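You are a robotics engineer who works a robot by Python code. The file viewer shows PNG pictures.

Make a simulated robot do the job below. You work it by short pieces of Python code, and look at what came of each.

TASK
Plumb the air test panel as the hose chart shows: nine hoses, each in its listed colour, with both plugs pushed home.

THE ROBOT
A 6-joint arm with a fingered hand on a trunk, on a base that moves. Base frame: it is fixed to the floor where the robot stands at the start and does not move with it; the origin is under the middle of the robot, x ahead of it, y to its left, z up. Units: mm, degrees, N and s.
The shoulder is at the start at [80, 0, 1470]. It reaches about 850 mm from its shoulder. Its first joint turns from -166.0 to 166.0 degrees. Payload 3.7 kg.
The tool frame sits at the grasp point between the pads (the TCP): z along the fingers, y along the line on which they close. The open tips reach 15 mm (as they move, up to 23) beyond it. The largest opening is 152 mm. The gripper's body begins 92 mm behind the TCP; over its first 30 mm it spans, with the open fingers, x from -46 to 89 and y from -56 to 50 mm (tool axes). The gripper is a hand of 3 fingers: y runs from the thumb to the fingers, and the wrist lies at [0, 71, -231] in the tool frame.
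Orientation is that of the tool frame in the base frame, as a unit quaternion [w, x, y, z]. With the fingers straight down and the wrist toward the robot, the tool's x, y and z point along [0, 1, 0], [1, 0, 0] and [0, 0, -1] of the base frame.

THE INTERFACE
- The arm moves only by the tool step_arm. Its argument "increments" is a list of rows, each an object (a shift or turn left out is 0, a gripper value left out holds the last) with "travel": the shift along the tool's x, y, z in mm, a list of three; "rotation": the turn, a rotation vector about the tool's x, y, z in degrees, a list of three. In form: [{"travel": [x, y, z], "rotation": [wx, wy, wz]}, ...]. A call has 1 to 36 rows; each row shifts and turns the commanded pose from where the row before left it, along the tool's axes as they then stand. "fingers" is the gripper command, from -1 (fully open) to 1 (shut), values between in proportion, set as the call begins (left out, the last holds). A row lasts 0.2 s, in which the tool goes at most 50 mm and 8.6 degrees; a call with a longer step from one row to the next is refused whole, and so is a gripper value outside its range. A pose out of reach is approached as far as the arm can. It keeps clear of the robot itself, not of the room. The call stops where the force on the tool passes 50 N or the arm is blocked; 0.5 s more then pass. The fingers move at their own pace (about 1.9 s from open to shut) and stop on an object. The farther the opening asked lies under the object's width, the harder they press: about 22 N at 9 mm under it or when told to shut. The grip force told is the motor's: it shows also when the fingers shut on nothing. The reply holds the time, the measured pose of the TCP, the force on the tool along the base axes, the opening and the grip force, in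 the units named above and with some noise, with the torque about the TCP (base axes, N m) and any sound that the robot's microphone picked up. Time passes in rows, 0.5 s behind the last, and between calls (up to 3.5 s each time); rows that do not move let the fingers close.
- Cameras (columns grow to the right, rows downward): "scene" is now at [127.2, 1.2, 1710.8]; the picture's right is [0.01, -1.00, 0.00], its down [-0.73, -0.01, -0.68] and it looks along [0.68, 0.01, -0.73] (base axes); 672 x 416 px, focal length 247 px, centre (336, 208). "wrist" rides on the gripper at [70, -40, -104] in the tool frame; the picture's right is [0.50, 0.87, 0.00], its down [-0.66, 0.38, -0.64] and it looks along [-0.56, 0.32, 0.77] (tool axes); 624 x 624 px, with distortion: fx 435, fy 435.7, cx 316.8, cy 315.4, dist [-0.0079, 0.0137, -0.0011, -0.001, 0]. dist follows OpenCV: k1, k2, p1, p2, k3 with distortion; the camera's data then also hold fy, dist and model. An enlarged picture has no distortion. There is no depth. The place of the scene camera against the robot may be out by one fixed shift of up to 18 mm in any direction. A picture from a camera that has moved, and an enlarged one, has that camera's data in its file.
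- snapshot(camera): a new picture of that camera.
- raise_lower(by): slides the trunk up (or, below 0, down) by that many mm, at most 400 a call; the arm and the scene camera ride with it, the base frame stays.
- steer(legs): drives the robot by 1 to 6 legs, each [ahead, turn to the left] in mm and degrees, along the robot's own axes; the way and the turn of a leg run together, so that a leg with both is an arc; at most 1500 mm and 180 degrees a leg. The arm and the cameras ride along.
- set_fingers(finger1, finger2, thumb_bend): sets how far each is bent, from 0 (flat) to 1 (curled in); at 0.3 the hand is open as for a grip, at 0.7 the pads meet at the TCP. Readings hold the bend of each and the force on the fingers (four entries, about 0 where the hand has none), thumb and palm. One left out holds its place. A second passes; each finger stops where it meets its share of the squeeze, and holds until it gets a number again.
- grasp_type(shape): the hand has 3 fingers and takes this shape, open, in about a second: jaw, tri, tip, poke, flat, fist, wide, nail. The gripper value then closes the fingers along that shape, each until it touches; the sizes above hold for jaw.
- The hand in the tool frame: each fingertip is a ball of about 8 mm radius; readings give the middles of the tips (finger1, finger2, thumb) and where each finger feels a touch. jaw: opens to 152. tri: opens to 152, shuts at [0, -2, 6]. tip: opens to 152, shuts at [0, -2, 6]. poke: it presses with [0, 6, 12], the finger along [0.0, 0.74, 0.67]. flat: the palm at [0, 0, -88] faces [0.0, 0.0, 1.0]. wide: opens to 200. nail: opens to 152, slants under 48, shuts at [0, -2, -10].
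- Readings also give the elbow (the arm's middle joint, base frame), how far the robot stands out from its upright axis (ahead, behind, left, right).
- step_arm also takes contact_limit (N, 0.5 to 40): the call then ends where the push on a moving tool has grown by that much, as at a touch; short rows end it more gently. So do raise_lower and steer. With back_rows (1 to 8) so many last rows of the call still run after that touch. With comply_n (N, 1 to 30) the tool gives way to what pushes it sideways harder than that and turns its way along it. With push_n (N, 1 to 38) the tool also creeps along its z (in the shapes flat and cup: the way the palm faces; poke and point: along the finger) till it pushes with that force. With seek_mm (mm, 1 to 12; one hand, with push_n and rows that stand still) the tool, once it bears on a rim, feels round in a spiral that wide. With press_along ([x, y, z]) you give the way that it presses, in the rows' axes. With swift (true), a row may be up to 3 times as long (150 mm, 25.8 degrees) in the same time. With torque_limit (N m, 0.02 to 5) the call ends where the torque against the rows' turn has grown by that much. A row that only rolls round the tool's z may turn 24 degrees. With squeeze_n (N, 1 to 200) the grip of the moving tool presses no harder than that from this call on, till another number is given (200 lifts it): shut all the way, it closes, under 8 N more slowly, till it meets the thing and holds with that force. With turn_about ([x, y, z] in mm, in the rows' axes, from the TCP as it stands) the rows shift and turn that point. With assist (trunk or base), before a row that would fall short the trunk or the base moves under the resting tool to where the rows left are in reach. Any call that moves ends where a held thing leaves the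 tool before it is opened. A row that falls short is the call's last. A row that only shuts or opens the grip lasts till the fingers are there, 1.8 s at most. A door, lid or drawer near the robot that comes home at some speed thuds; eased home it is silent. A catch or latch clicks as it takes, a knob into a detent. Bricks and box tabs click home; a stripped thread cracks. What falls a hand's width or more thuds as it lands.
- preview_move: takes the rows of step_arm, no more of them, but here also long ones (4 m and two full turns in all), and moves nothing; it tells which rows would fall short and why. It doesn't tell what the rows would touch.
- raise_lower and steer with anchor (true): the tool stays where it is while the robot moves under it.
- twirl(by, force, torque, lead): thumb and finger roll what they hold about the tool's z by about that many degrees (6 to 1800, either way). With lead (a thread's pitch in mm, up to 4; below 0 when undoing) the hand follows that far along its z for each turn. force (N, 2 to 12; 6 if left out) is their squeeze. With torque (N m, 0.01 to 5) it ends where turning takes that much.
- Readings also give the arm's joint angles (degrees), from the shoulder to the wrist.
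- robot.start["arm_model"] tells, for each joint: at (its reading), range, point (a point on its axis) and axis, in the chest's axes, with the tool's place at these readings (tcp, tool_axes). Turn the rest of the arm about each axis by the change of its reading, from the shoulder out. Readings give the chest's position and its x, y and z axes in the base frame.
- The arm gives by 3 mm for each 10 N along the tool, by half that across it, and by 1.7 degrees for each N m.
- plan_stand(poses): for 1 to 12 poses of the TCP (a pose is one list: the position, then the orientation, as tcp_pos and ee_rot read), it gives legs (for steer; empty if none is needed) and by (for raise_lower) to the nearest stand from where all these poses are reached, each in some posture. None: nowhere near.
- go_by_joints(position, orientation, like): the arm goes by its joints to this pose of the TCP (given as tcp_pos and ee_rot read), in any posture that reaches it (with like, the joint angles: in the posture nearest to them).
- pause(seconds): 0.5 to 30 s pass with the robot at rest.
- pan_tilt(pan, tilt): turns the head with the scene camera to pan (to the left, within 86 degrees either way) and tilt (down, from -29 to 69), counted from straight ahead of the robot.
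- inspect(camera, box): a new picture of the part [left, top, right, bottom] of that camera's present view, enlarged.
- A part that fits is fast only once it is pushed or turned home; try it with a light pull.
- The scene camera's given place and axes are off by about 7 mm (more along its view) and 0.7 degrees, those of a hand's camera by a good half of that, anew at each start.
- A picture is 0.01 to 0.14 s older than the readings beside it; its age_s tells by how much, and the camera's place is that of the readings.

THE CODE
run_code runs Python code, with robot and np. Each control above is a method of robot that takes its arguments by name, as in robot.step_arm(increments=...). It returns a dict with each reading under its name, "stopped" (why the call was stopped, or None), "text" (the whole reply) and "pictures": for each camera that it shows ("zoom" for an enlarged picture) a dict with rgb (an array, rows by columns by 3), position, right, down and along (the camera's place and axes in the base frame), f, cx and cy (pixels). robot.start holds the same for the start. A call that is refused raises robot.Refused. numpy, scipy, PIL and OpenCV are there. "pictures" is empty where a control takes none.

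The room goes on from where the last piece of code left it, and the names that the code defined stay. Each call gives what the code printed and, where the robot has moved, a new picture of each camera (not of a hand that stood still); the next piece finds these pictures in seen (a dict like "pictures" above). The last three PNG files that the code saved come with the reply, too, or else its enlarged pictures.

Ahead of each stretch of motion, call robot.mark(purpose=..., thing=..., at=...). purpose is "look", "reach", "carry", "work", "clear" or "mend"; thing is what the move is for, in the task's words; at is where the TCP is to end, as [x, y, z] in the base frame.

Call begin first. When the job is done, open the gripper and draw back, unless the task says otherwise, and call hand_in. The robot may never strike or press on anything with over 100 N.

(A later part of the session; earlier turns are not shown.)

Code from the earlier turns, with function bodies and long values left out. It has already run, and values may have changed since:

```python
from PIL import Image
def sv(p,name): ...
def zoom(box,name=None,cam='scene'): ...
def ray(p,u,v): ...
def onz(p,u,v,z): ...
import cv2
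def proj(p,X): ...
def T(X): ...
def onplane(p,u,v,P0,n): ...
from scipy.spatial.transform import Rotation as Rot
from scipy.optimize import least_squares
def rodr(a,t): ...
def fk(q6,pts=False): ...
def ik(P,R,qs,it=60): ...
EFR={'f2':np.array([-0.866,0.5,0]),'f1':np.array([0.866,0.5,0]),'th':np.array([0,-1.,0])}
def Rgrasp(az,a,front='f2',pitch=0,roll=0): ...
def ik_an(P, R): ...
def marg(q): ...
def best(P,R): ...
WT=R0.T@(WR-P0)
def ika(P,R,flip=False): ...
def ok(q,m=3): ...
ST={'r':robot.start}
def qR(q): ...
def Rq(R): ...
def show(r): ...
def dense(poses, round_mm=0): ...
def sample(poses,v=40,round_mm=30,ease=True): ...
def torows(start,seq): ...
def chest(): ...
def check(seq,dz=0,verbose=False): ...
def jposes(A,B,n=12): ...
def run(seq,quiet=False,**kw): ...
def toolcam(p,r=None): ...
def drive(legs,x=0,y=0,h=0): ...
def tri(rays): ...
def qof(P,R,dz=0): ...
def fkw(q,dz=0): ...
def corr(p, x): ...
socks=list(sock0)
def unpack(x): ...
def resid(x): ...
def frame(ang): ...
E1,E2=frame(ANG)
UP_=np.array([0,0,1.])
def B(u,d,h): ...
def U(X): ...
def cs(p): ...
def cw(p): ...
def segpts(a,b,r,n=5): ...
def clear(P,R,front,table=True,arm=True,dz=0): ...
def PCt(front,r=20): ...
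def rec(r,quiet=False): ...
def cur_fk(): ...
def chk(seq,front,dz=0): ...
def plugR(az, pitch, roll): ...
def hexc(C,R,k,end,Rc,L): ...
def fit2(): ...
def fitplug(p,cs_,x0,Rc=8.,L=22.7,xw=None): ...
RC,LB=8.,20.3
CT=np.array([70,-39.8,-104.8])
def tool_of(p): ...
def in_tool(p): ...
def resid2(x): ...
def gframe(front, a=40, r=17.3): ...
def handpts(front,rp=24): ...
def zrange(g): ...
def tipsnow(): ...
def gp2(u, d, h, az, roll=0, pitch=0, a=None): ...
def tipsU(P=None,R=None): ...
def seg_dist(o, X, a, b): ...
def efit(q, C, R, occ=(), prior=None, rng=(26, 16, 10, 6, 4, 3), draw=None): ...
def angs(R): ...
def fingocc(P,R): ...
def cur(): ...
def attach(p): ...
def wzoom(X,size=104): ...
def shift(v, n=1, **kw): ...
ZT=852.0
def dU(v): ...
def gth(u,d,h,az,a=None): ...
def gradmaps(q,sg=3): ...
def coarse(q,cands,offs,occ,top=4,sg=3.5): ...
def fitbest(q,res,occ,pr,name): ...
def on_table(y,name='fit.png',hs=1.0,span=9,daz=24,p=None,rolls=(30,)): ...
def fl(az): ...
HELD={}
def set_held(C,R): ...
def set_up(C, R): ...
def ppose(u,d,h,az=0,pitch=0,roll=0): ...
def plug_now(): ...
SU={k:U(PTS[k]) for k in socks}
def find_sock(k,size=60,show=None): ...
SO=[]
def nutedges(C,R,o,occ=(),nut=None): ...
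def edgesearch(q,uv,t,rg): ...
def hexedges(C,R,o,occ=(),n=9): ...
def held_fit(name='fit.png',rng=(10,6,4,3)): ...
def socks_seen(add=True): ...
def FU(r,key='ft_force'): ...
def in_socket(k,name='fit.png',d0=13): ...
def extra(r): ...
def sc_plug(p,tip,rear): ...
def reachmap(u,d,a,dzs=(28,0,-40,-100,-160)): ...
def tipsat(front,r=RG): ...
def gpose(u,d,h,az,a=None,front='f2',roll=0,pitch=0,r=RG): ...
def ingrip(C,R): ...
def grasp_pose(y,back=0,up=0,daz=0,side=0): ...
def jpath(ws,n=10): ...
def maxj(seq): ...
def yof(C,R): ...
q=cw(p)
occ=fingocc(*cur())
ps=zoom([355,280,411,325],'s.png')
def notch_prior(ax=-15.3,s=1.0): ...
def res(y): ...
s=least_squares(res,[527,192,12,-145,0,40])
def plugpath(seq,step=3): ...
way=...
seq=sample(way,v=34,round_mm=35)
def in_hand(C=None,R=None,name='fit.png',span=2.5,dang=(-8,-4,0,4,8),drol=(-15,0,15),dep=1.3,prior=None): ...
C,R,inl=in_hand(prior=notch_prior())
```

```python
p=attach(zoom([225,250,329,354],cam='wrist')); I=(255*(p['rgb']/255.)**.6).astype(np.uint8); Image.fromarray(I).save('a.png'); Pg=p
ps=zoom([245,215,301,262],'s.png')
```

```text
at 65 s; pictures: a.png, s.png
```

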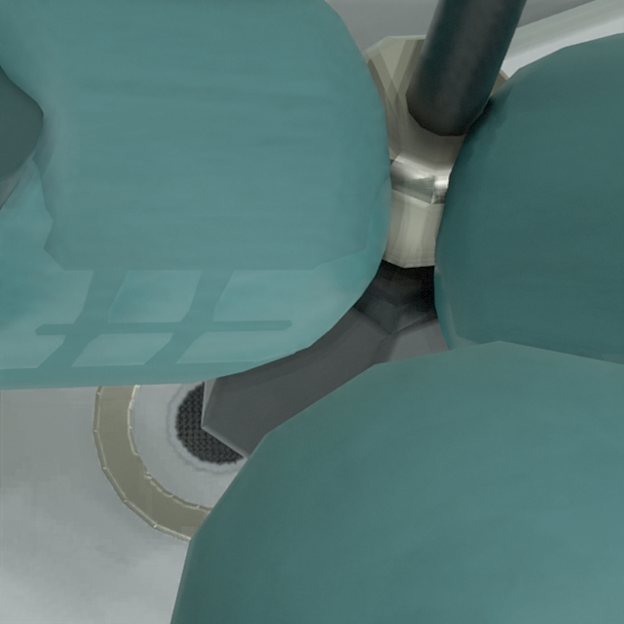

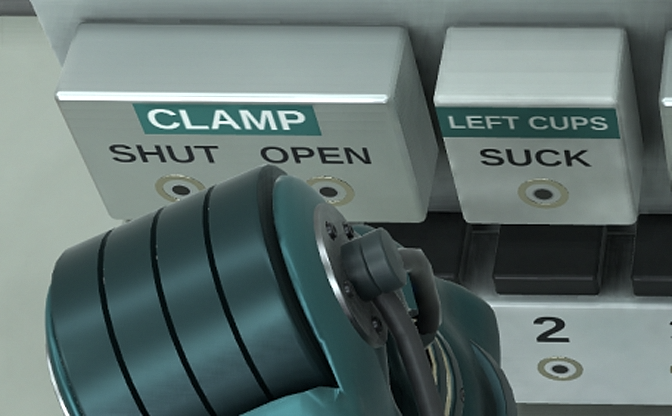

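```python
q=cw(Pg); C0,R0_=plug_now()
def ldist(a,b,w):
    d_=(b-a)/np.linalg.norm(b-a); w=np.array(w)-a; return d_[0]*w[1]-d_[1]*w[0]
def res(y):
    C=B(*y[:3]);Rp=plugR(*y[3:6]); h=lambda k,e:proj(q,hexc(C,Rp,k,e,RC,LB))
    e=[h(1,-1)-[396,333],h(2,1)-[203,427],(proj(q,C-Rp[:,0]*18.3)-[440,100])/3]
    return np.r_[np.ravel(e),ldist(h(2,1),h(1,1),(250,457)),ldist(h(2,1),h(3,1),(205,385)),ldist(h(1,-1),h(2,-1),(355,308))/2,ldist(h(1,-1),h(0,-1),(436,318))/2,ldist(h(1,-1),h(1,1),(383,358))/3,3*np.array(notch_prior()(C,Rp))]
s=least_squares(res,np.r_[U(C0),-12,0,45]); print(s.x,s.fun)
C,R,inl=efit(q,B(*s.x[:3]),plugR(*s.x[3:]),fingocc(*cur()),notch_prior(),rng=(6,4,3),draw='fit.png'); print(U(C),angs(R),inl); ingrip(C,R)
def circ(q,pts_,r0,d=1.9):
    X=np.array([U(onplane(q,*uv,B(0,d,0),E2)) for uv in pts_])[:,[0,2]]
    return least_squares(lambda c:np.linalg.norm(X-c,axis=1)-r0,X.mean(0)+[-3,-1]).x
print(circ(q,[(98,388),(95,430),(103,467),(124,503),(155,528),(188,540)],9.4),circ(q,[(177,425),(183,400),(190,452),(215,463),(238,461)],3.3),SU['OPEN'])
Cv,Rv,_=in_socket('V1',name='v1.png',d0=10.6)
```

```text
[155.   58.9 206.5  -8.8  12.9  59.3] [ 0.1 -0.7 -0.3 -0.4 -1.4  3.5 -0.6 -0.6 -1.1  0.3  0.5  1.   0.5  0.9]
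[155.   58.4 206.5] [-9.2 12.5 60. ] 0.7894736842105263
in grip: centre [15.4 -7.9  4.3] yaw -8.7 pitch 11.1 roll 49.4  tips along axis [-15.2, -15.8] radial [9.8, 10.4]
[154.7 201.8] [154.6 201.7] [152.1   1.9 202. ]
in socket [172.1   9.1  73.6] [ 2.7  1.8 -4. ] inl 0.90 sc 0.67 pin at face [ 2.   0.  -2.5]
at 65 s; pictures: fit.png, v1.png
```

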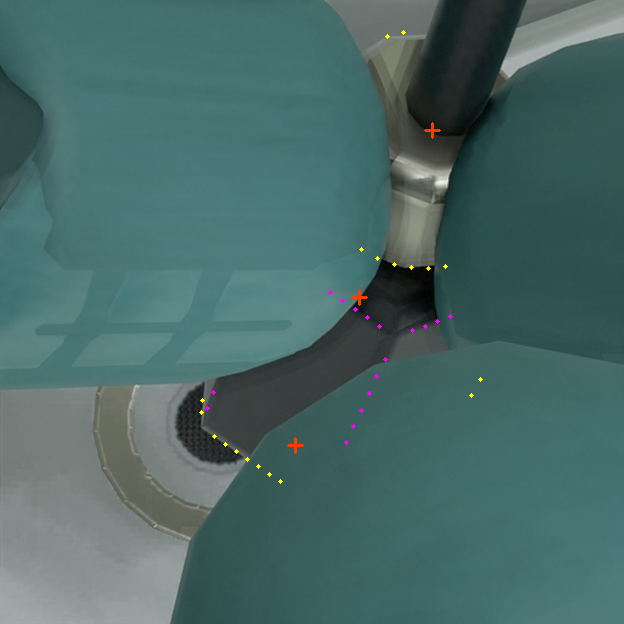

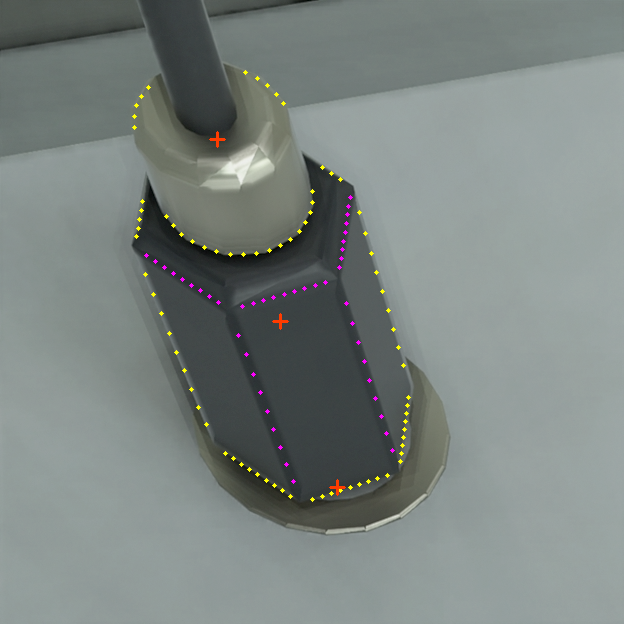

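```python
set_held(C,R); HELD['up']=cur()[1].T@UP_
SU['OPEN']=np.array([154.6,1.9,201.8])
def ptip(u,d,h,az=0,pitch=0,roll=0):
    # pose with the pin's tip at (u,d,h)
    f=plugR(az,pitch,0)[:,0]; c=U(B(u,d,h)-f*20.5); return ppose(*c,az,pitch,roll)
for pi in (0,3,6):
    g=ptip(154.6,-8,201.8,pitch=pi); print(pi,clear(*g,'f2'),qof(*g))
g=ptip(154.6,10,201.8,pitch=2)
seq=sample([cur(),g],v=20); 
if chk(seq,'f2'):
    robot.mark(purpose='carry',thing='black hose plug to CLAMP OPEN',at=[float(x) for x in g[0]])
    r=run(seq)
    p=attach(zoom([225,250,329,354],cam='wrist')); I=(255*(p['rgb']/255.)**.6).astype(np.uint8); Image.fromarray(I).save('a.png'); Pg=p
    C,R=plug_now(); C,R,inl=efit(cw(p),C,R,fingocc(*cur()),notch_prior(),rng=(14,8,4,3),draw='fit.png'); print(U(C),angs(R),inl,'tip',U(C+R[:,0]*20.5)); ingrip(C,R)
```

```text
0 ((np.float64(-4.678060631538983), 8), np.float64(187.62455403396098)) [ -19.6   29.4   86.6   -6.3 -110.2  -49.9]
3 ((np.float64(-1.6844695466172652), 8), np.float64(185.71221624821806)) [ -20.1   27.3   89.1   -7.3 -107.7  -49.6]
6 ((np.float64(1.2534380814463475), 8), np.float64(183.82204651556344)) [ -20.7   25.2   91.3   -8.4 -105.1  -49.2]
rows 6 margin 4.3 qmin [ -27.   16.   93.  -15. -111.  -49.] qmax [ -21.   25.  106.   -7. -108.  -37.] maxstep 3.5
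clear panel 15.3 (pt 8) table 186.3
t 66.2 stop None tcp [1063.1, 160.1, 1059.6] F [-0.5, -0.3, -0.7] M [-0.03, 0.0, 0.0] bend [0.73, 1.0, 0.63] ff [10.2, 0.0, 0.0, 0.0, 9.9, 0.1]
   tips [[4.6, 2.2, 1.3], [18.6, -11.2, -47.0], [0.4, -17.5, 0.7]] q [-20.7, 25.1, 0.0, 93.6, -7.3, -110.9, -49.5] chest [479.5, 59.9, 1477.0] base [484.5, 63.3, -12.2]
   ! touch: [[3.2, -2.3, 6.2], -, [0.3, -13.3, 6.3]]
[155.4  31.  202.4] [-0.5  4.2 68.9] 0.6842105263157895 tip [155.6  10.6 203.9]
in grip: centre [15.1 -7.6  5.1] yaw -9.0 pitch 13.2 roll 58.3  tips along axis [-14.9, -15.7] radial [9.4, 10.7]
at 66 s; pictures: scene, wrist, a.png, fit.png
```

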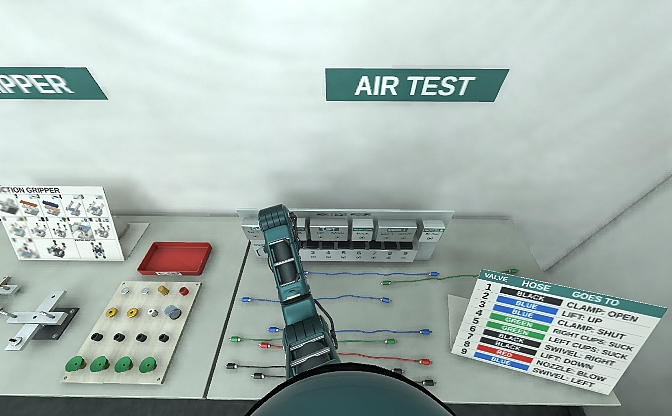

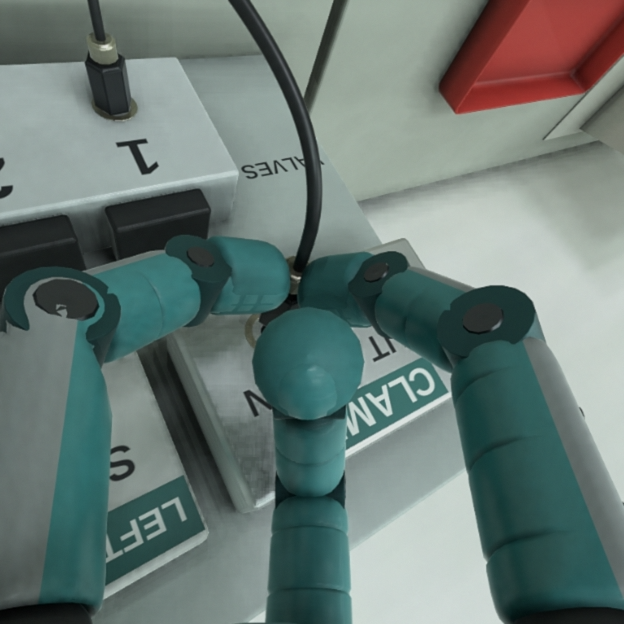

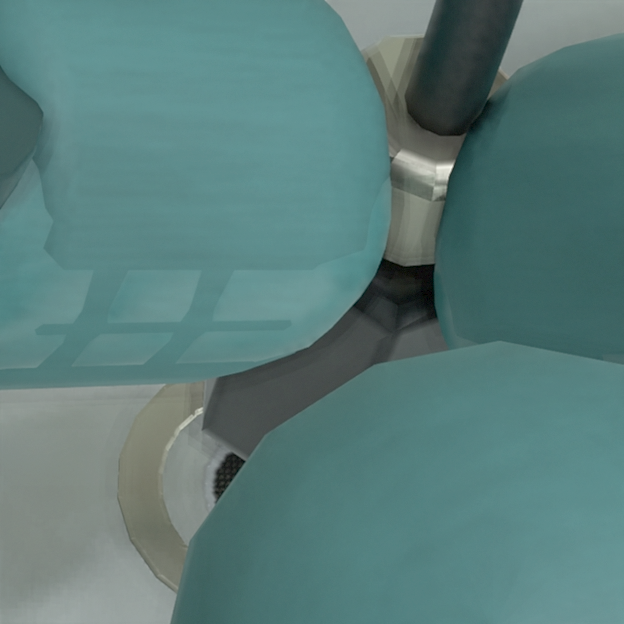

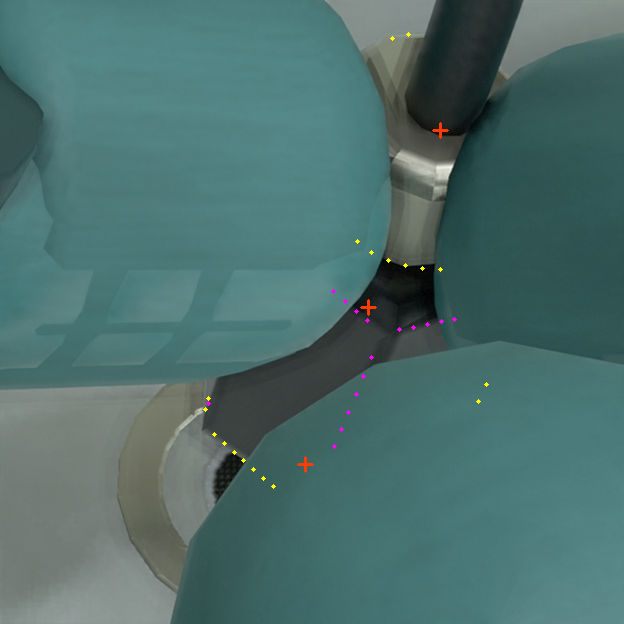

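```python
sc=circ(cw(Pg),[(119,470),(122,510),(141,555),(178,590),(135,414),(165,385)],9.4); print(sc)
C,R=plug_now(); print('tip by first fit',U(C+R[:,0]*20.5))
def tipnow(): C,R=plug_now(); return U(C+R[:,0]*20.5)
u_,h_=sc[0]-0.1,sc[1]-0.3
seq=sample([cur(),ptip(u_,5,h_,pitch=2),ptip(u_,-5,h_,pitch=2)],v=1.8,round_mm=2,ease=False)
robot.mark(purpose='work',thing='push black plug home in CLAMP OPEN',at=[float(x) for x in ptip(u_,-8,h_,pitch=2)[0]])
r=run(seq,contact_limit=4); print(FU(r),'tip',tipnow())
p=attach(zoom([225,250,329,354],cam='wrist')); I=(255*(p['rgb']/255.)**.6).astype(np.uint8); Image.fromarray(I).save('a.png'); Pg=p
```

```text
[154.6 200.8]
tip by first fit [155.5  10.3 202.4]
t 68.7 stop stopped in row 9: the force on the tool changed by as much as was asked; the commanded pose now lies on the row's line, as far along as the tool got tcp [1074.8, 159.1, 1057.1] F [-1.9, 0.2, -1.0] M [-0.01, 0.04, 0.01] bend [0.73, 1.0, 0.63] ff [10.2, 0.0, 0.0, 0.0, 10.3, 0.0]
   tips [[4.6, 2.2, 1.3], [18.6, -11.2, -47.0], [0.4, -17.5, 0.7]] q [-20.5, 27.2, 0.0, 89.6, -7.0, -109.7, -49.0] chest [479.1, 60.0, 1477.0] base [484.5, 63.3, -12.2]
   ! touch: [[3.2, -2.0, 6.8], -, [-1.1, -13.1, 7.3]]
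STOPPED stopped in row 9: the force on the tool changed by as much as was asked; the commanded pose now lies on the row's line, as far along as the tool got
[ 0.2  1.9 -1. ] tip [153.4  -0.8 199.6]
at 69 s; pictures: scene, wrist, a.png
```

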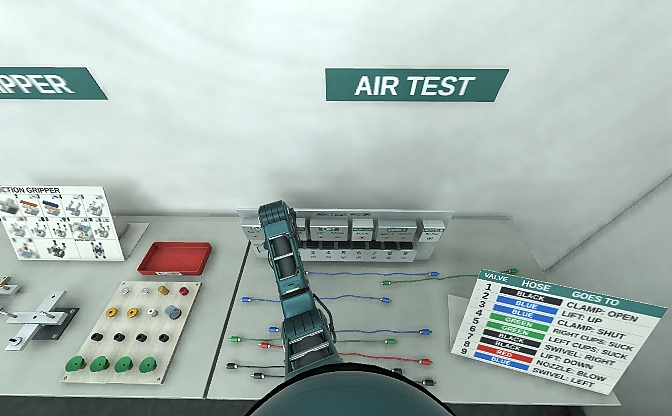

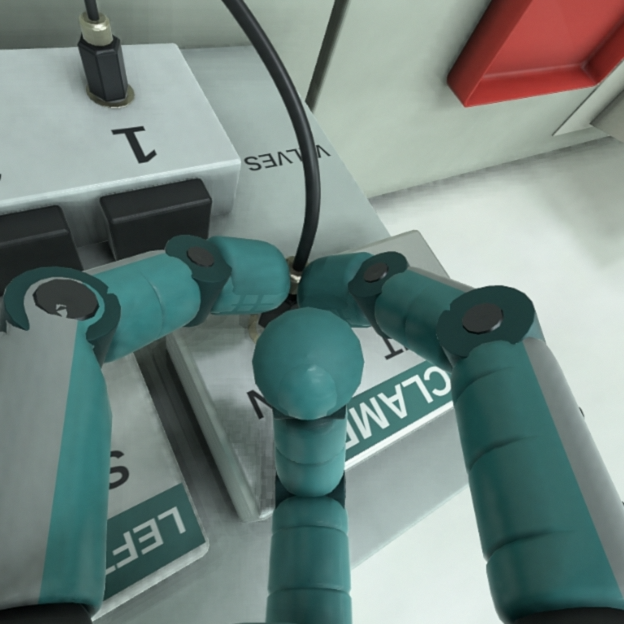

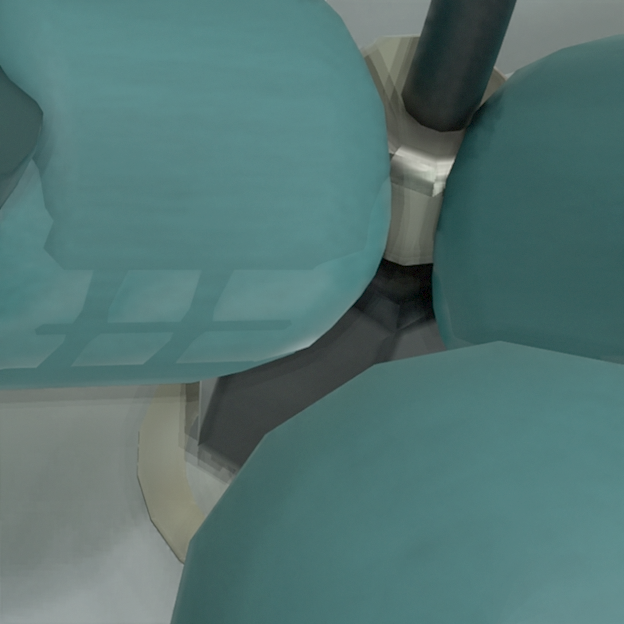

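```python
P,Rt=cur()
seq=[(P+dU((min(1,i/2)*1.0,-1.5*i,min(1,i/2)*1.1)),Rt) for i in range(1,14)]
r=run(seq,contact_limit=16); print(FU(r),'tip',tipnow(),r.get('heard'))
p=attach(zoom([225,250,329,354],cam='wrist')); I=(255*(p['rgb']/255.)**.6).astype(np.uint8); Image.fromarray(I).save('a.png'); Pg=p
```

```text
t 71.8 stop stopped in row 13: the force on the tool changed by as much as was asked; the commanded pose now lies on the row's line, as far along as the tool got tcp [1082.7, 155.1, 1059.2] F [-7.1, 0.2, 2.1] M [0.04, 0.01, -0.02] bend [0.72, 1.0, 0.63] ff [13.6, 0.7, 0.1, 0.0, 9.9, 0.0]
   tips [[4.8, 2.9, 3.7], [18.1, -9.8, -48.7], [0.7, -15.9, -0.4]] q [-19.8, 28.9, 0.0, 86.9, -6.8, -109.0, -49.9] chest [476.7, 60.6, 1477.7] base [484.6, 63.3, -12.3]
   ! touch: [[2.2, -0.7, 5.8], [-36.6, 18.2, -36.0], [-0.8, -12.5, 8.2]]
   ! heard: snap
STOPPED stopped in row 13: the force on the tool changed by as much as was asked; the commanded pose now lies on the row's line, as far along as the tool got
[1.4 7.  2.1] tip [154.9  -8.8 201.9] snap
at 72 s; pictures: scene, wrist, a.png
```

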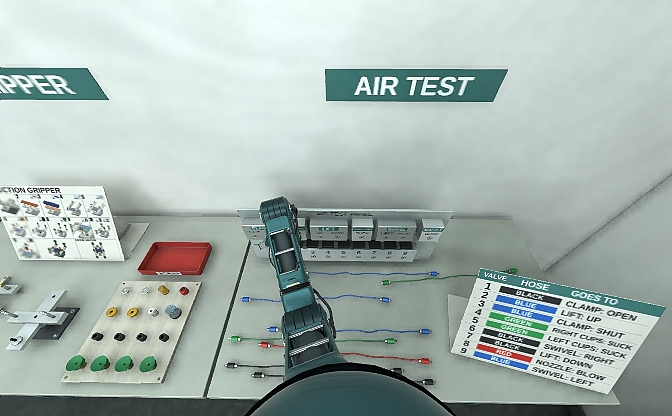

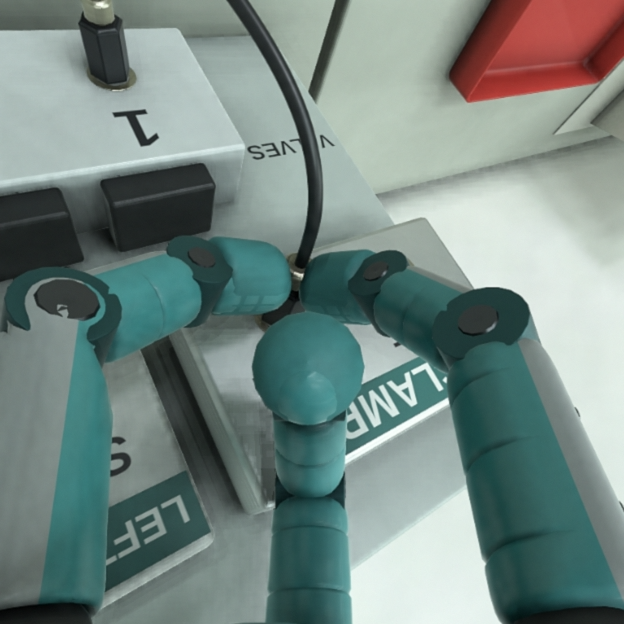

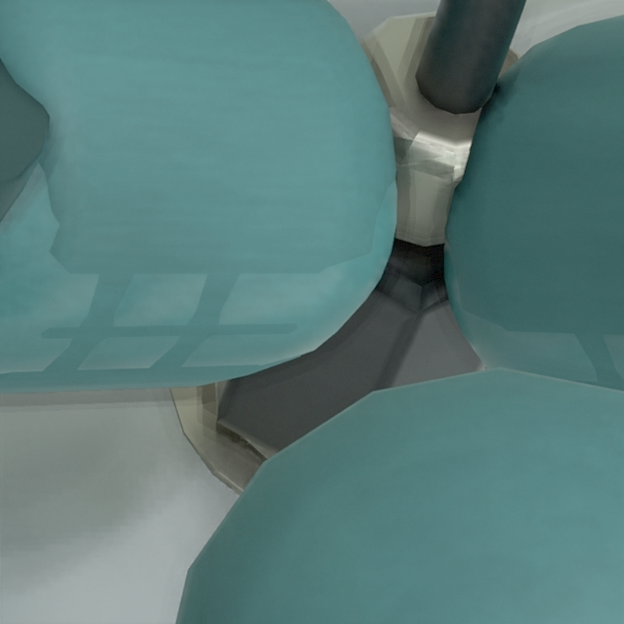

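```python
def pull_check(F0,want=3.5,k=0.65):
    r=ST['r']; F=FU(r); P,R=cur(); v=np.array([F[0]*.3,(F0+want)*k,F[2]*.2]); w=R.T@dU(v)/3
    r=rec(robot.step_arm(increments=[{'travel':[float(x) for x in w]}]*3+[{}]*2),quiet=True); print('pull',FU(r,'mean force'),'ff',r['finger forces'],'tips',tipsU().round(1).tolist(),r.get('heard')); return r
robot.mark(purpose='work',thing='light pull on black plug in CLAMP OPEN',at=[float(x) for x in cur()[0]-E2*3])
r=pull_check(7)
robot.mark(purpose='clear',thing='black plug in CLAMP OPEN',at=[float(x) for x in cur()[0]+dU((40,50,30))])
r=rec(robot.set_fingers(finger1=0.63,thumb_bend=0.605))
C,R,p=in_socket('OPEN',d0=10.6,name='a.png')
p=zoom([215,200,465,390],'s.png')
```

```text
pull [ 0.  -2.2  0.7] ff [12.5, 0.0, 0.0, 0.0, 11.4, 0.0] tips [[146.5, 28.0, 205.8], [162.4, 29.6, 196.3]] None
t 74.0 stop None tcp [1078.6, 155.7, 1058.7] F [0.2, -0.7, 0.3] M [-0.02, -0.01, 0.01] bend [0.63, 1.0, 0.6] ff [0.0, 0.0, 0.0, 0.0, 0.0, 0.0]
   tips [[19.1, 11.2, 5.3], [19.4, -10.9, -46.9], [0.1, -21.5, -1.4]] q [-19.9, 27.6, 0.0, 89.0, -6.6, -108.9, -49.5] chest [479.8, 60.5, 1476.4] base [484.4, 63.3, -12.2]
in socket [154.8  11.1 200.2] [-2.3  4.2 55.6] inl 0.84 sc 0.61 pin at face [ 0.6  0.  -1. ]
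at 74 s; pictures: scene, wrist, a.png, s.png
```

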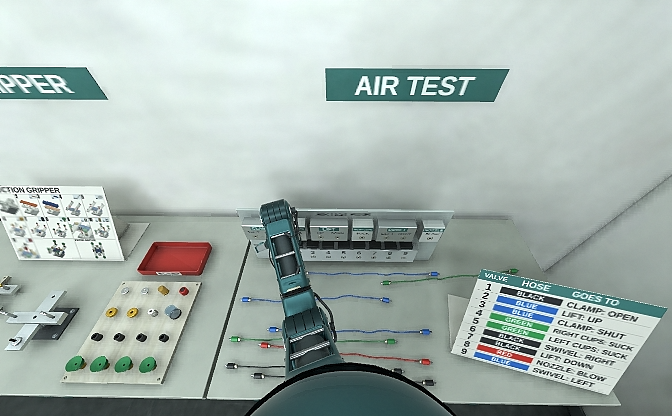

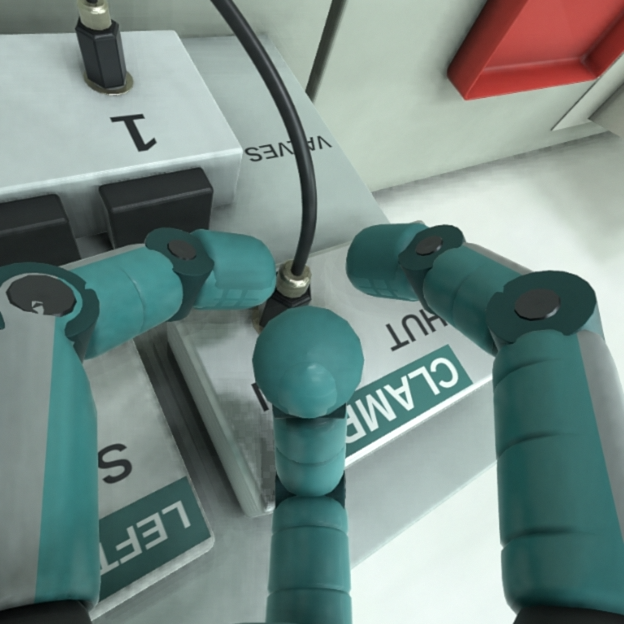

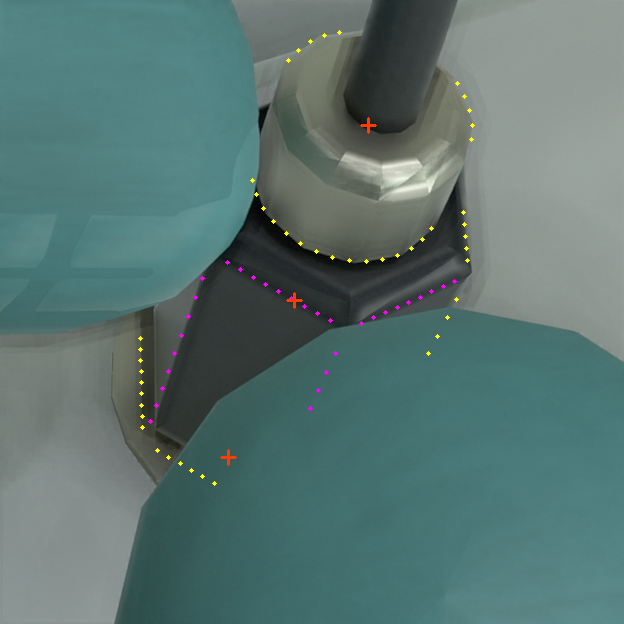

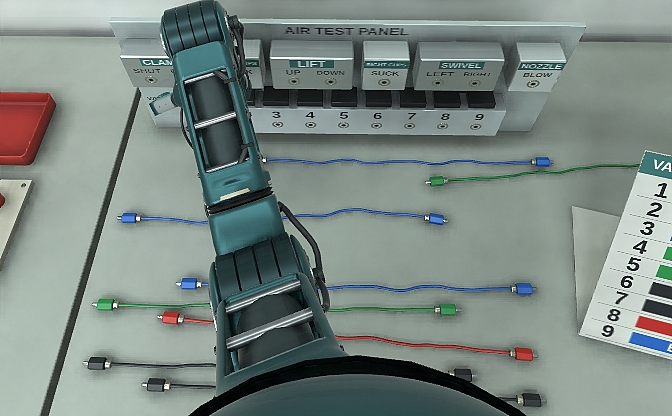

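```python
def level_pose(u,d,h,az,a,tips=None):
    # both present tips level and square to az; their middle at (u,d,h)
    l,rr=tips or tipsnow(); s=(l-rr)/np.linalg.norm(l-rr)
    z=np.array([0,0,1.]); z=z-s*(z@s); z/=np.linalg.norm(z); e=np.cross(z,s)
    if e@EFR['f2']<0: e=-e
    a=np.radians(a); G=np.array([z*np.sin(a)+e*np.cos(a),s,-z*np.cos(a)+e*np.sin(a)]).T
    R=plugR(az,0,0)@G.T; return B(u,d,h)-R@((l+rr)/2),R
q=cs(p); print([U(onz(q,u,v,ZT+2)).round().tolist() for u,v in ((300,161),(320,163),(343,159),(365,162))],[U(onz(q,u,v,ZT+2)).round().tolist() for u,v in ((310,215),(345,211))])
P,Rt=cur(); hk=level_pose(360,17,30,0,44)
for g in (hk,level_pose(360,17,8.3,0,44),level_pose(345,125,8.3,0,44)): print(clear(*g,'f2'),qof(*g))
R1=rodr(E1,np.radians(6))@Rt
way=[cur(),(P+dU((5,22,18)),R1)]+jpath([level_pose(250,70,200,0,40),level_pose(350,45,80,0,44)])+[hk]
seq=sample(way,v=40,round_mm=25)
if chk(seq,'f2'):
    robot.mark(purpose='reach',thing='rear blue hose (draw it out from under the valve block)',at=[float(x) for x in hk[0]])
    r=run(seq); print(tipsU())
    p=zoom([215,200,465,390],'s.png')
```

```text
[[315.0, 28.0, 2.0], [349.0, 31.0, 2.0], [390.0, 23.0, 2.0], [428.0, 28.0, 2.0]] [[335.0, 123.0, 2.0], [392.0, 116.0, 2.0]]
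((np.float64(3.417341291784169), 8), np.float64(21.74835616966834)) [ -5.3  12.1  71.6 -29.3 -66.  -38.6]
((np.float64(3.417341291784169), 8), np.float64(0.04835616966829548)) [ -5.3  13.4  64.8 -30.6 -61.2 -35.5]
((np.float64(111.41734129178371), 8), np.float64(0.04835616966829548)) [-11.   -5.4  88.  -30.9 -67.8 -32.7]
rows 12 margin 2.8 qmin [ -23.    7.   72.  -32. -112.  -50.] qmax [ -5.  25. 109.  -8. -66. -39.] maxstep 8.5
clear panel 3.4 (pt 8) table 21.7
t 76.9 stop None tcp [1048.3, -52.8, 893.9] F [-0.1, 0.9, 0.7] M [-0.02, -0.02, 0.01] bend [0.63, 1.0, 0.61] ff [0.0, 0.0, 0.0, 0.1, 0.0, 0.0]
   tips [[18.5, 10.4, 6.1], [19.4, -10.9, -46.9], [0.1, -18.3, -0.4]] q [-5.3, 11.8, 0.0, 72.0, -29.5, -66.0, -38.3] chest [479.9, 60.9, 1477.8] base [484.5, 63.3, -12.2]
[[342.7  17.1  31.6]
 [377.3  16.5  33.1]]
at 77 s; pictures: scene, wrist, s.png
```

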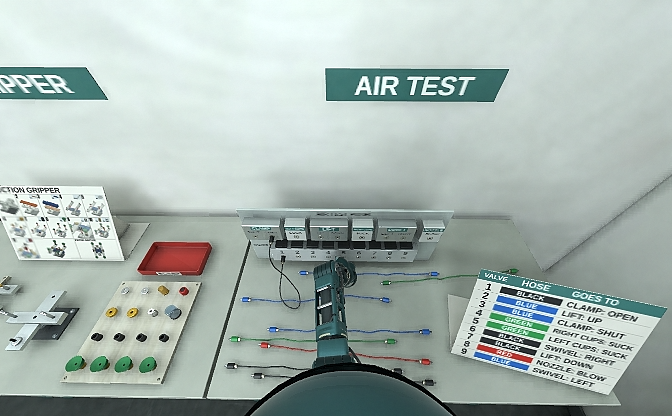

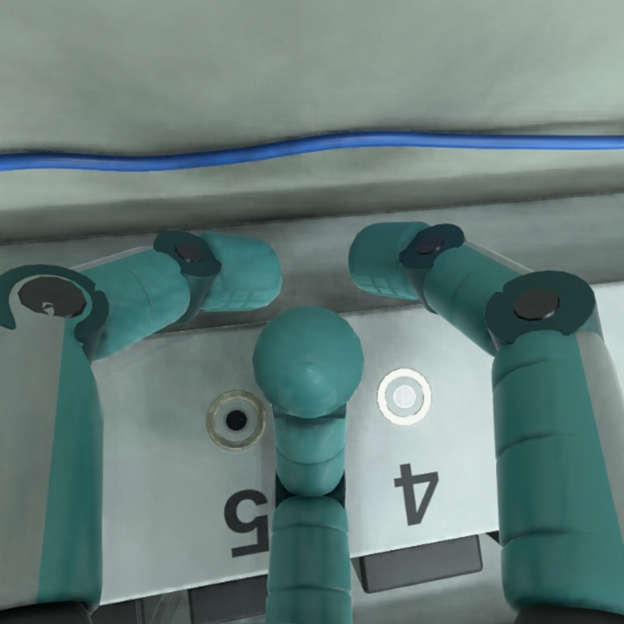

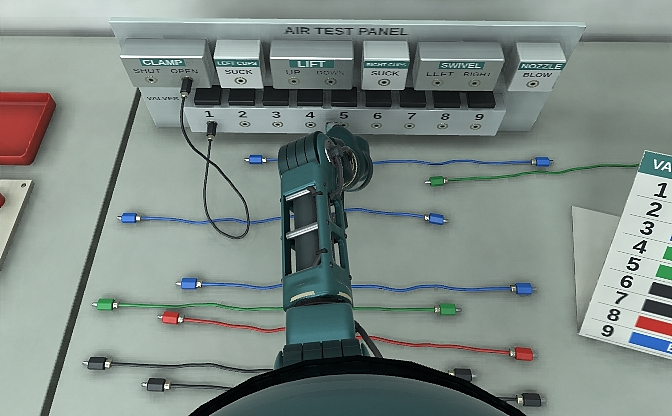

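```python
w=attach(seen['wrist']); q=cw(w)
print([U(onz(q,u,v,ZT+2)).round(1).tolist() for u,v in ((150,163),(230,155),(310,145),(380,139),(470,142))])
for k,uv in (('V5',(236,420)),('V4',(404,396))): print(k,U(onplane(q,*uv,B(0,1.9,0),E2)),SU[k])
socks_seen()
way=[cur(),level_pose(360,16.5,8.2,0,44),level_pose(357,40,8.2,0,44),level_pose(345,118,8.2,0,44)]
seq=sample(way[:2],v=14,round_mm=0)+sample(way[1:],v=20,round_mm=10)
if chk(seq,'f2'):
    robot.mark(purpose='work',thing='draw the rear blue hose out from under the valve block',at=[float(x) for x in way[-1][0]])
    r=run(seq); print(tipsU())
    p=zoom([215,200,465,390],'s.png')
```

```text
[[403.4, 23.3, 2.0], [381.6, 25.0, 2.0], [359.4, 27.9, 2.0], [339.6, 28.9, 2.0], [310.1, 23.5, 2.0]]
V5 [389.5   1.9  76.7] [390.    1.9  76.6]
V4 [334.6   1.9  76.7] [335.1   1.9  76.6]
V5 [389.5   0.   77.1] [-0.5 -1.9  0.5] 13726 0.9
rows 11 margin 47.5 qmin [ -9.  -4.  65. -29. -67. -38.] qmax [ -4.  14.  87. -28. -61. -33.] maxstep 4.6
clear panel 3.8 (pt 8) table -0.9
t 79.5 stop None tcp [954.1, -18.0, 870.1] F [1.7, 0.0, 2.7] M [-0.11, 0.02, 0.07] bend [0.63, 1.0, 0.62] ff [0.1, 0.0, 0.0, 0.0, 0.1, 0.0]
   tips [[18.5, 10.4, 6.1], [19.4, -10.9, -46.9], [0.2, -17.9, -1.4]] q [-9.2, -4.0, 0.0, 86.9, -28.5, -67.5, -33.7] chest [479.9, 60.9, 1477.8] base [484.5, 63.3, -12.2]
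[[328.1 115.3   9.8]
 [362.6 115.8  10.7]]
at 79 s; pictures: scene, wrist, s.png
```

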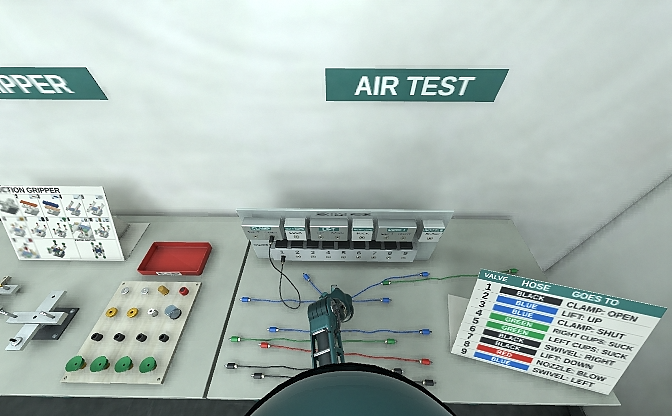

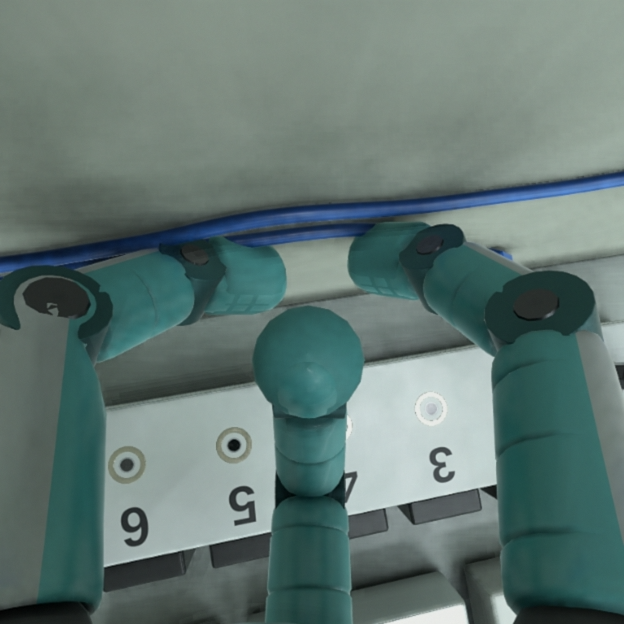

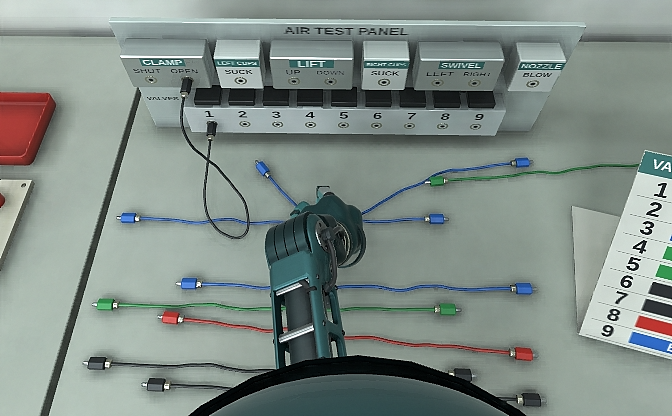

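```python
A0=40
PRE=(EFR['f1']*21.3+[0,0,6.2],np.array([0,-18.5,0.])); FIN=(EFR['f1']*12.5+[0,0,7.5],np.array([0,-11.,0]))
def nframe(a=None):
    # notch grip: open tips level, closed pinch line square to the plug
    a=np.radians(a or A0); sp=PRE[0]-PRE[1]; sp/=np.linalg.norm(sp); sf=FIN[0]-FIN[1]; sf/=np.linalg.norm(sf)
    z=np.array([0,0,1.]); z=z-sp*(z@sp); z/=np.linalg.norm(z); e=np.cross(z,sp)
    if e@EFR['f2']<0: e=-e
    n=-z*np.cos(a)+e*np.sin(a); f=np.cross(sf,n); f/=np.linalg.norm(f)
    return (FIN[0]+FIN[1])/2,np.array([f,np.cross(n,f),n]).T
def npose(u,d,h,az,a=None,pitch=0,roll=0):
    c,G=nframe(a); R=plugR(az,pitch,roll)@G.T; return B(u,d,h)-R@c,R
c,G=nframe(); print([G.T@(t-c) for t in PRE+FIN],G.T@(CT-c),G.T@(WT-c))
HG=8.4-(G.T@(PRE[1]-c))[2]; AXG=15.0; print(HG)
def grasp_pose(y,back=0,up=0,daz=0,side=0,a=None):
    c,G=nframe(a); hg=8.4-(G.T@(PRE[1]-c))[2]
    f,l=fl(y[2]); t=np.array([y[0],y[1],hg+up])-f*(AXG+back)+l*side; return npose(*t,y[2]+daz,a)
def ingrip(C,R):
    P,Rt=cur(); c,G=nframe(); Cg=G.T@(Rt.T@(C-P)-c); Rg=G.T@Rt.T@R
    a=Rot.from_matrix(Rg).as_euler('ZYX',degrees=True)
    tl=[R.T@(P+Rt@t-C) for t in tipsnow()]
    print('in grip: centre',Cg,'yaw %.1f pitch %.1f roll %.1f'%(a[0],-a[1],a[2]),' tips along axis',[round(float(t[0]),1) for t in tl],'radial',[round(float(np.hypot(t[1],t[2])),1) for t in tl])
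pz=zoom([285,255,341,295],'a.png')
def col_mask(rgb,col):
    hsv=cv2.cvtColor(np.ascontiguousarray(rgb),cv2.COLOR_RGB2HSV).astype(int); H,S,V=hsv[...,0]*2,hsv[...,1],hsv[...,2]
    return {'blue':(H>205)&(H<240)&(S>110),'green':(H>110)&(H<155)&(S>110),'red':((H<15)|(H>345))&(S>120),'black':(V<85)&(S<70)}[col]
def scene_plug(y,col,name=None,span=14,daz=40):
    # silhouette match of hex body in an enlarged head picture
    full=robot.snapshot(camera='scene')['pictures']['scene']; uv=proj(cs(full),B(y[0],y[1],8))
    p=zoom([int(uv[0])-28,int(uv[1])-18,int(uv[0])+28,int(uv[1])+17]); q=cs(p); M=col_mask(p['rgb'],col).astype(np.float32)
    g=cv2.GaussianBlur(p['rgb'].astype(np.float32).mean(2),(0,0),1); best=None
    C0=B(y[0],y[1],8); c0=proj(q,C0)
    for az in np.arange(-daz,daz+1,2.)+y[2]:
        R=plugR(az,0,30); Tm=np.zeros((161,161),np.uint8); Ho=np.zeros_like(Tm)
        pts_=proj(q,np.array([hexc(C0,R,k,e,RC,LB) for k in range(6) for e in(-1,1)]))-c0+80
        cv2.fillConvexPoly(Tm,cv2.convexHull((pts_*16).astype(np.int32)),1,shift=4)
        ring=cv2.dilate(Tm,np.ones((13,13),np.uint8))-Tm
        K=Tm/Tm.sum()-ring/ring.sum()
        a_,b_=proj(q,np.array([C0-R[:,0]*24,C0-R[:,0]*40]))-c0+80; cv2.line(Ho,tuple(a_.astype(int)),tuple(b_.astype(int)),1,5); K=K+0.12*Ho/max(1,Ho.sum())
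        S=cv2.filter2D(M,-1,K.astype(np.float32)); yy,xx=np.mgrid[:S.shape[0],:S.shape[1]]
        S[np.hypot(xx-c0[0],yy-c0[1])>span*q['f']/900]=-1
        j=np.unravel_index(S.argmax(),S.shape)
        if best is None or S[j]>best[0]: best=(S[j],az,j)
    X=U(onz(q,best[2][1],best[2][0],ZT+8)); out=np.array([X[0],X[1],best[1]])
    if name:
        I=np.ascontiguousarray(p['rgb']).copy(); R=plugR(out[2],0,30)
        for p_ in proj(q,np.array([B(*X)+R[:,0]*x for x in(-18,0,20.5)])): cv2.drawMarker(I,(int(p_[0]),int(p_[1])),(255,255,0),cv2.MARKER_CROSS,10,1)
        Image.fromarray(I).save(name)
    print('scene plug',out,'score %.2f'%best[0]); return out
yB=scene_plug([252,43,35],'blue','a.png')
hv=grasp_pose(yB,12,35); print(clear(*grasp_pose(yB),'f2'),qof(*grasp_pose(yB)),clear(*hv,'f2'))
```

```text
[array([-5.7, 17.6, -2. ]), array([ -1.6, -17.2,  -2. ]), array([-0. , 10.8, -1.4]), array([  0. , -10.8,   1.4])] [-123.4  -30.8   34.3] [-122.5    2.3  212.7]
10.41377203105591
scene plug [251.3  46.   41. ] score 1.02
((np.float64(33.01608184866848), 49), np.float64(-0.2873361501870022)) [ -5.4  12.6  68.   -7.8 -52.2 -90. ] ((np.float64(42.42002918964665), 49), np.float64(34.712663849813))
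at 79 s; pictures: a.png
```

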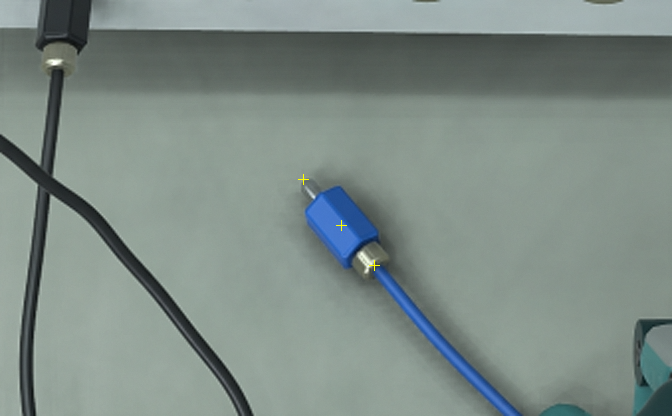

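```python
P,Rt=cur()
way=[cur(),(P+dU((-6,-8,22)),Rt),hv]
seq=sample(way,v=36,round_mm=15)
if chk(seq,'f2'):
    robot.mark(purpose='reach',thing='blue hose (rear), left plug',at=[float(x) for x in hv[0]])
    r=run(seq); C,R,p=on_table(yB,span=10,daz=18)
```

```text
rows 10 margin 44.5 qmin [-10.  -4.  80. -28. -70. -93.] qmax [ -4.   9.  91.  -6. -61. -35.] maxstep 7.6
clear panel 42.4 (pt 49) table 13.2
t 80.3 stop stopped in row 3: the held thing left the tool; the commanded pose is now the measured one tcp [958.3, -14.0, 879.1] F [0.6, -0.4, -0.1] M [0.01, -0.02, 0.03] bend [0.63, 1.0, 0.61] ff [0.1, 0.0, 0.1, 0.0, 0.0, 0.1]
   tips [[18.5, 10.4, 6.1], [19.4, -10.9, -46.9], [-0.2, -19.2, -0.8]] q [-9.8, -3.5, 0.0, 88.7, -27.9, -70.3, -35.1] chest [479.7, 60.9, 1477.7] base [484.5, 63.3, -12.2]
   ! stopped in row 3: the held thing left the tool; the commanded pose is now the measured one
STOPPED stopped in row 3: the held thing left the tool; the commanded pose is now the measured one
plug [250.1  43.3   7.4] [41.6  0.3 28.4] inliers 0.87 score 0.39
at 80 s; pictures: scene, wrist, fit.png
```

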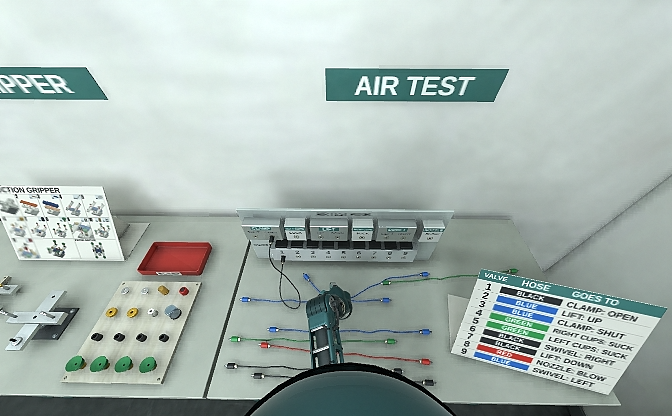

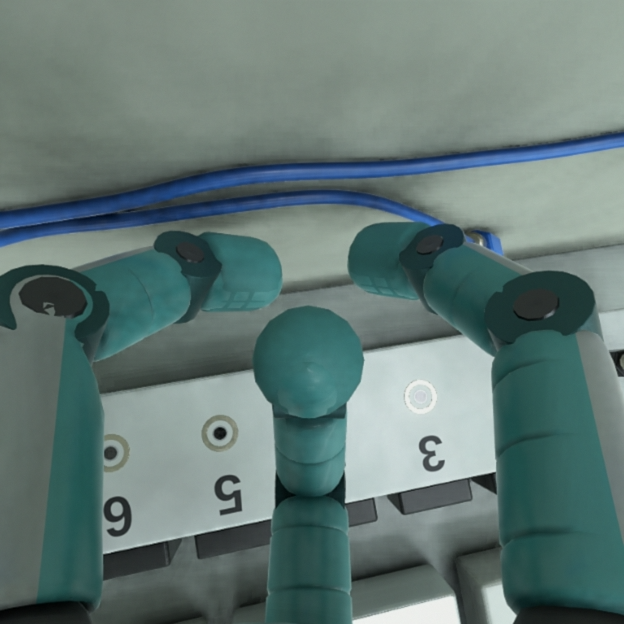

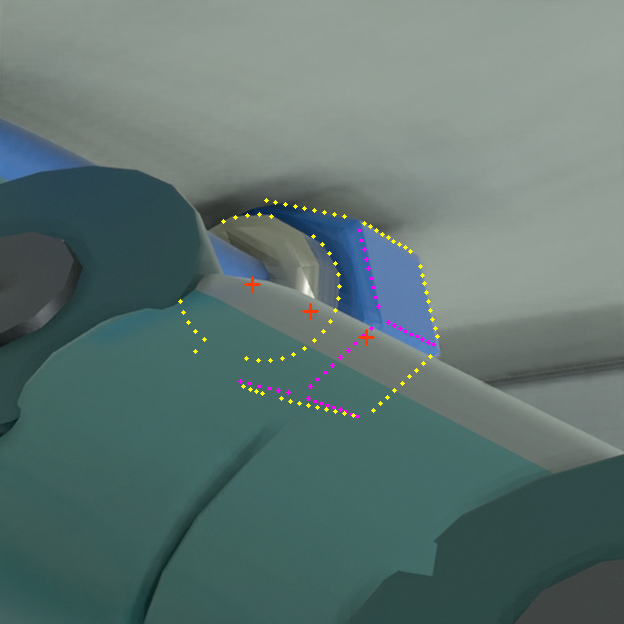

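```python
def fingocc(P,R):
    t=np.array(ST['r']['fingertips']); out=[]
    for tip,e in((t[0],EFR['f1']),(t[2],EFR['th'])):
        dip=tip+e*14+[0,0,-28]; pip=tip+e*32+[0,0,-53]
        out+=[(P+R@tip,P+R@tip,8.8),(P+R@(tip+e*3+[0,0,-6]),P+R@dip,10.3),(P+R@dip,P+R@pip,11),(P+R@pip,P+R@(e*36+[0,0,-94]),12)]
    out.append((P+R@(t[1]+EFR['f2']*5),P+R@(t[1]+EFR['f2']*28+[0,0,12]),11))
    return out
P,Rt=cur()
seq=sample([cur(),(P+dU((-12,-10,14)),Rt),hv],v=36,round_mm=15)
if chk(seq,'f2'):
    r=run(seq); C,R,p=on_table(yB,span=8,daz=12)
```

```text
rows 10 margin 42.7 qmin [-11.  -3.  80. -28. -72. -93.] qmax [ -4.   9.  90.  -6. -61. -35.] maxstep 7.6
clear panel 42.4 (pt 49) table 18.4
t 82.7 stop None tcp [1016.9, 50.3, 902.9] F [0.4, -0.4, -0.1] M [-0.02, -0.01, 0.03] bend [0.63, 1.0, 0.61] ff [0.1, 0.1, 0.0, 0.1, 0.0, 0.1]
   tips [[18.5, 10.4, 6.1], [19.4, -10.9, -46.9], [-0.2, -19.2, -0.8]] q [-4.4, 9.3, 0.0, 80.2, -6.5, -60.6, -92.7] chest [480.2, 61.0, 1477.7] base [484.5, 63.3, -12.2]
plug [252.3  46.5   8.7] [41.7 -0.3 30.1] inliers 0.99 score 0.77
at 83 s; pictures: scene, wrist, fit.png
```

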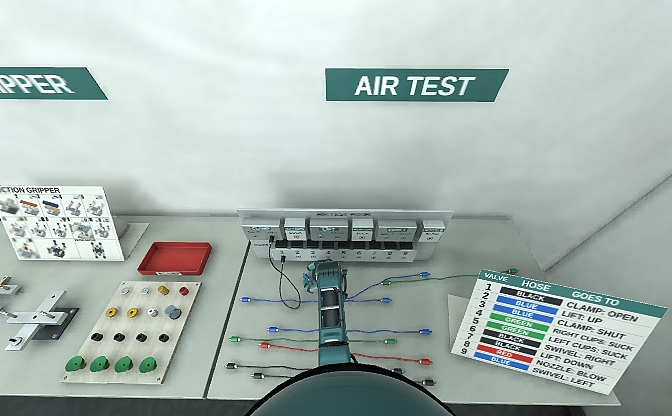

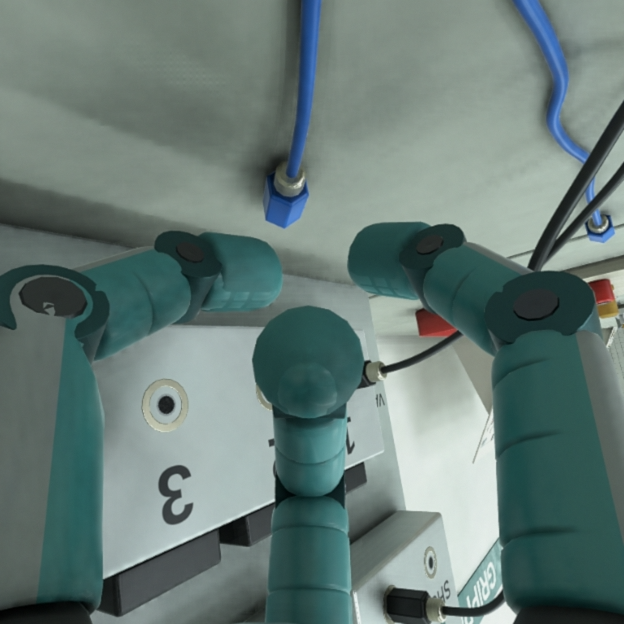

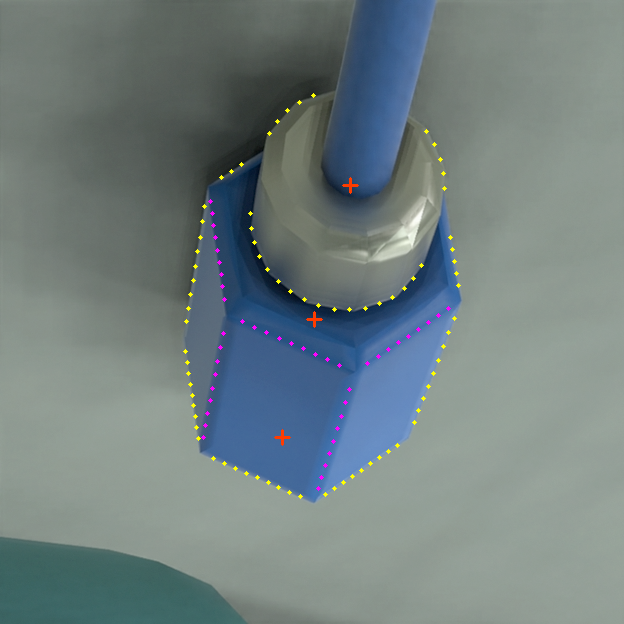

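```python
def socks_seen(add=True):
    out={}
    for k in socks:
        s_=find_sock(k)
        if s_ and s_[3]>.75:
            X=U(onplane(cw(s_[0]),*s_[1],B(0,SU[k][1],0),E2)); print(k,X,X-SU[k],s_[2],round(s_[3],2)); out[k]=X
            if add: SO.append((k,s_[0],s_[1]))
    return out
socks_seen()
def descend(C,R,thing,a=None,daz=0):
    y=yof(C,R); up=float(np.clip(U(C)[2]-8.2,-.5,3)); g=grasp_pose(y,up=up,a=a,daz=daz)
    seq=sample([cur(),grasp_pose(y,4,12+up,a=a,daz=daz),g],v=20,round_mm=6)
    if not chk(seq,'f2'): return None
    robot.mark(purpose='reach',thing=thing,at=[float(x) for x in g[0]])
    r=run(seq,quiet=True); print(FU(r),tipsU().round(1).tolist())
    C,R,p=on_table(y,span=3,daz=6,hs=0.6); ingrip(C,R); return C,R
C,R=descend(C,R,'blue hose (rear), left plug')
```

```text
V3 [280.8   1.9  76.9] [1.  0.  0.2] 7907 0.95
rows 4 margin 55.9 qmin [ -5.  10.  68.  -7. -59. -93.] qmax [ -4.  13.  78.  -6. -52. -91.] maxstep 4.3
clear panel 32.6 (pt 49) table 0.2
[ 0.3 -0.6  0.6] [[253.5, 74.9, 10.2], [277.6, 48.5, 10.5]]
plug [252.4  46.8   8.5] [41.8  0.  30.4] inliers 1.00 score 0.78
in grip: centre [16.  -0.4 -3.6] yaw 0.1 pitch 0.3 roll 30.3  tips along axis [-21.7, -18.1] radial [17.9, 17.8]
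at 84 s; pictures: scene, wrist, fit.png
```

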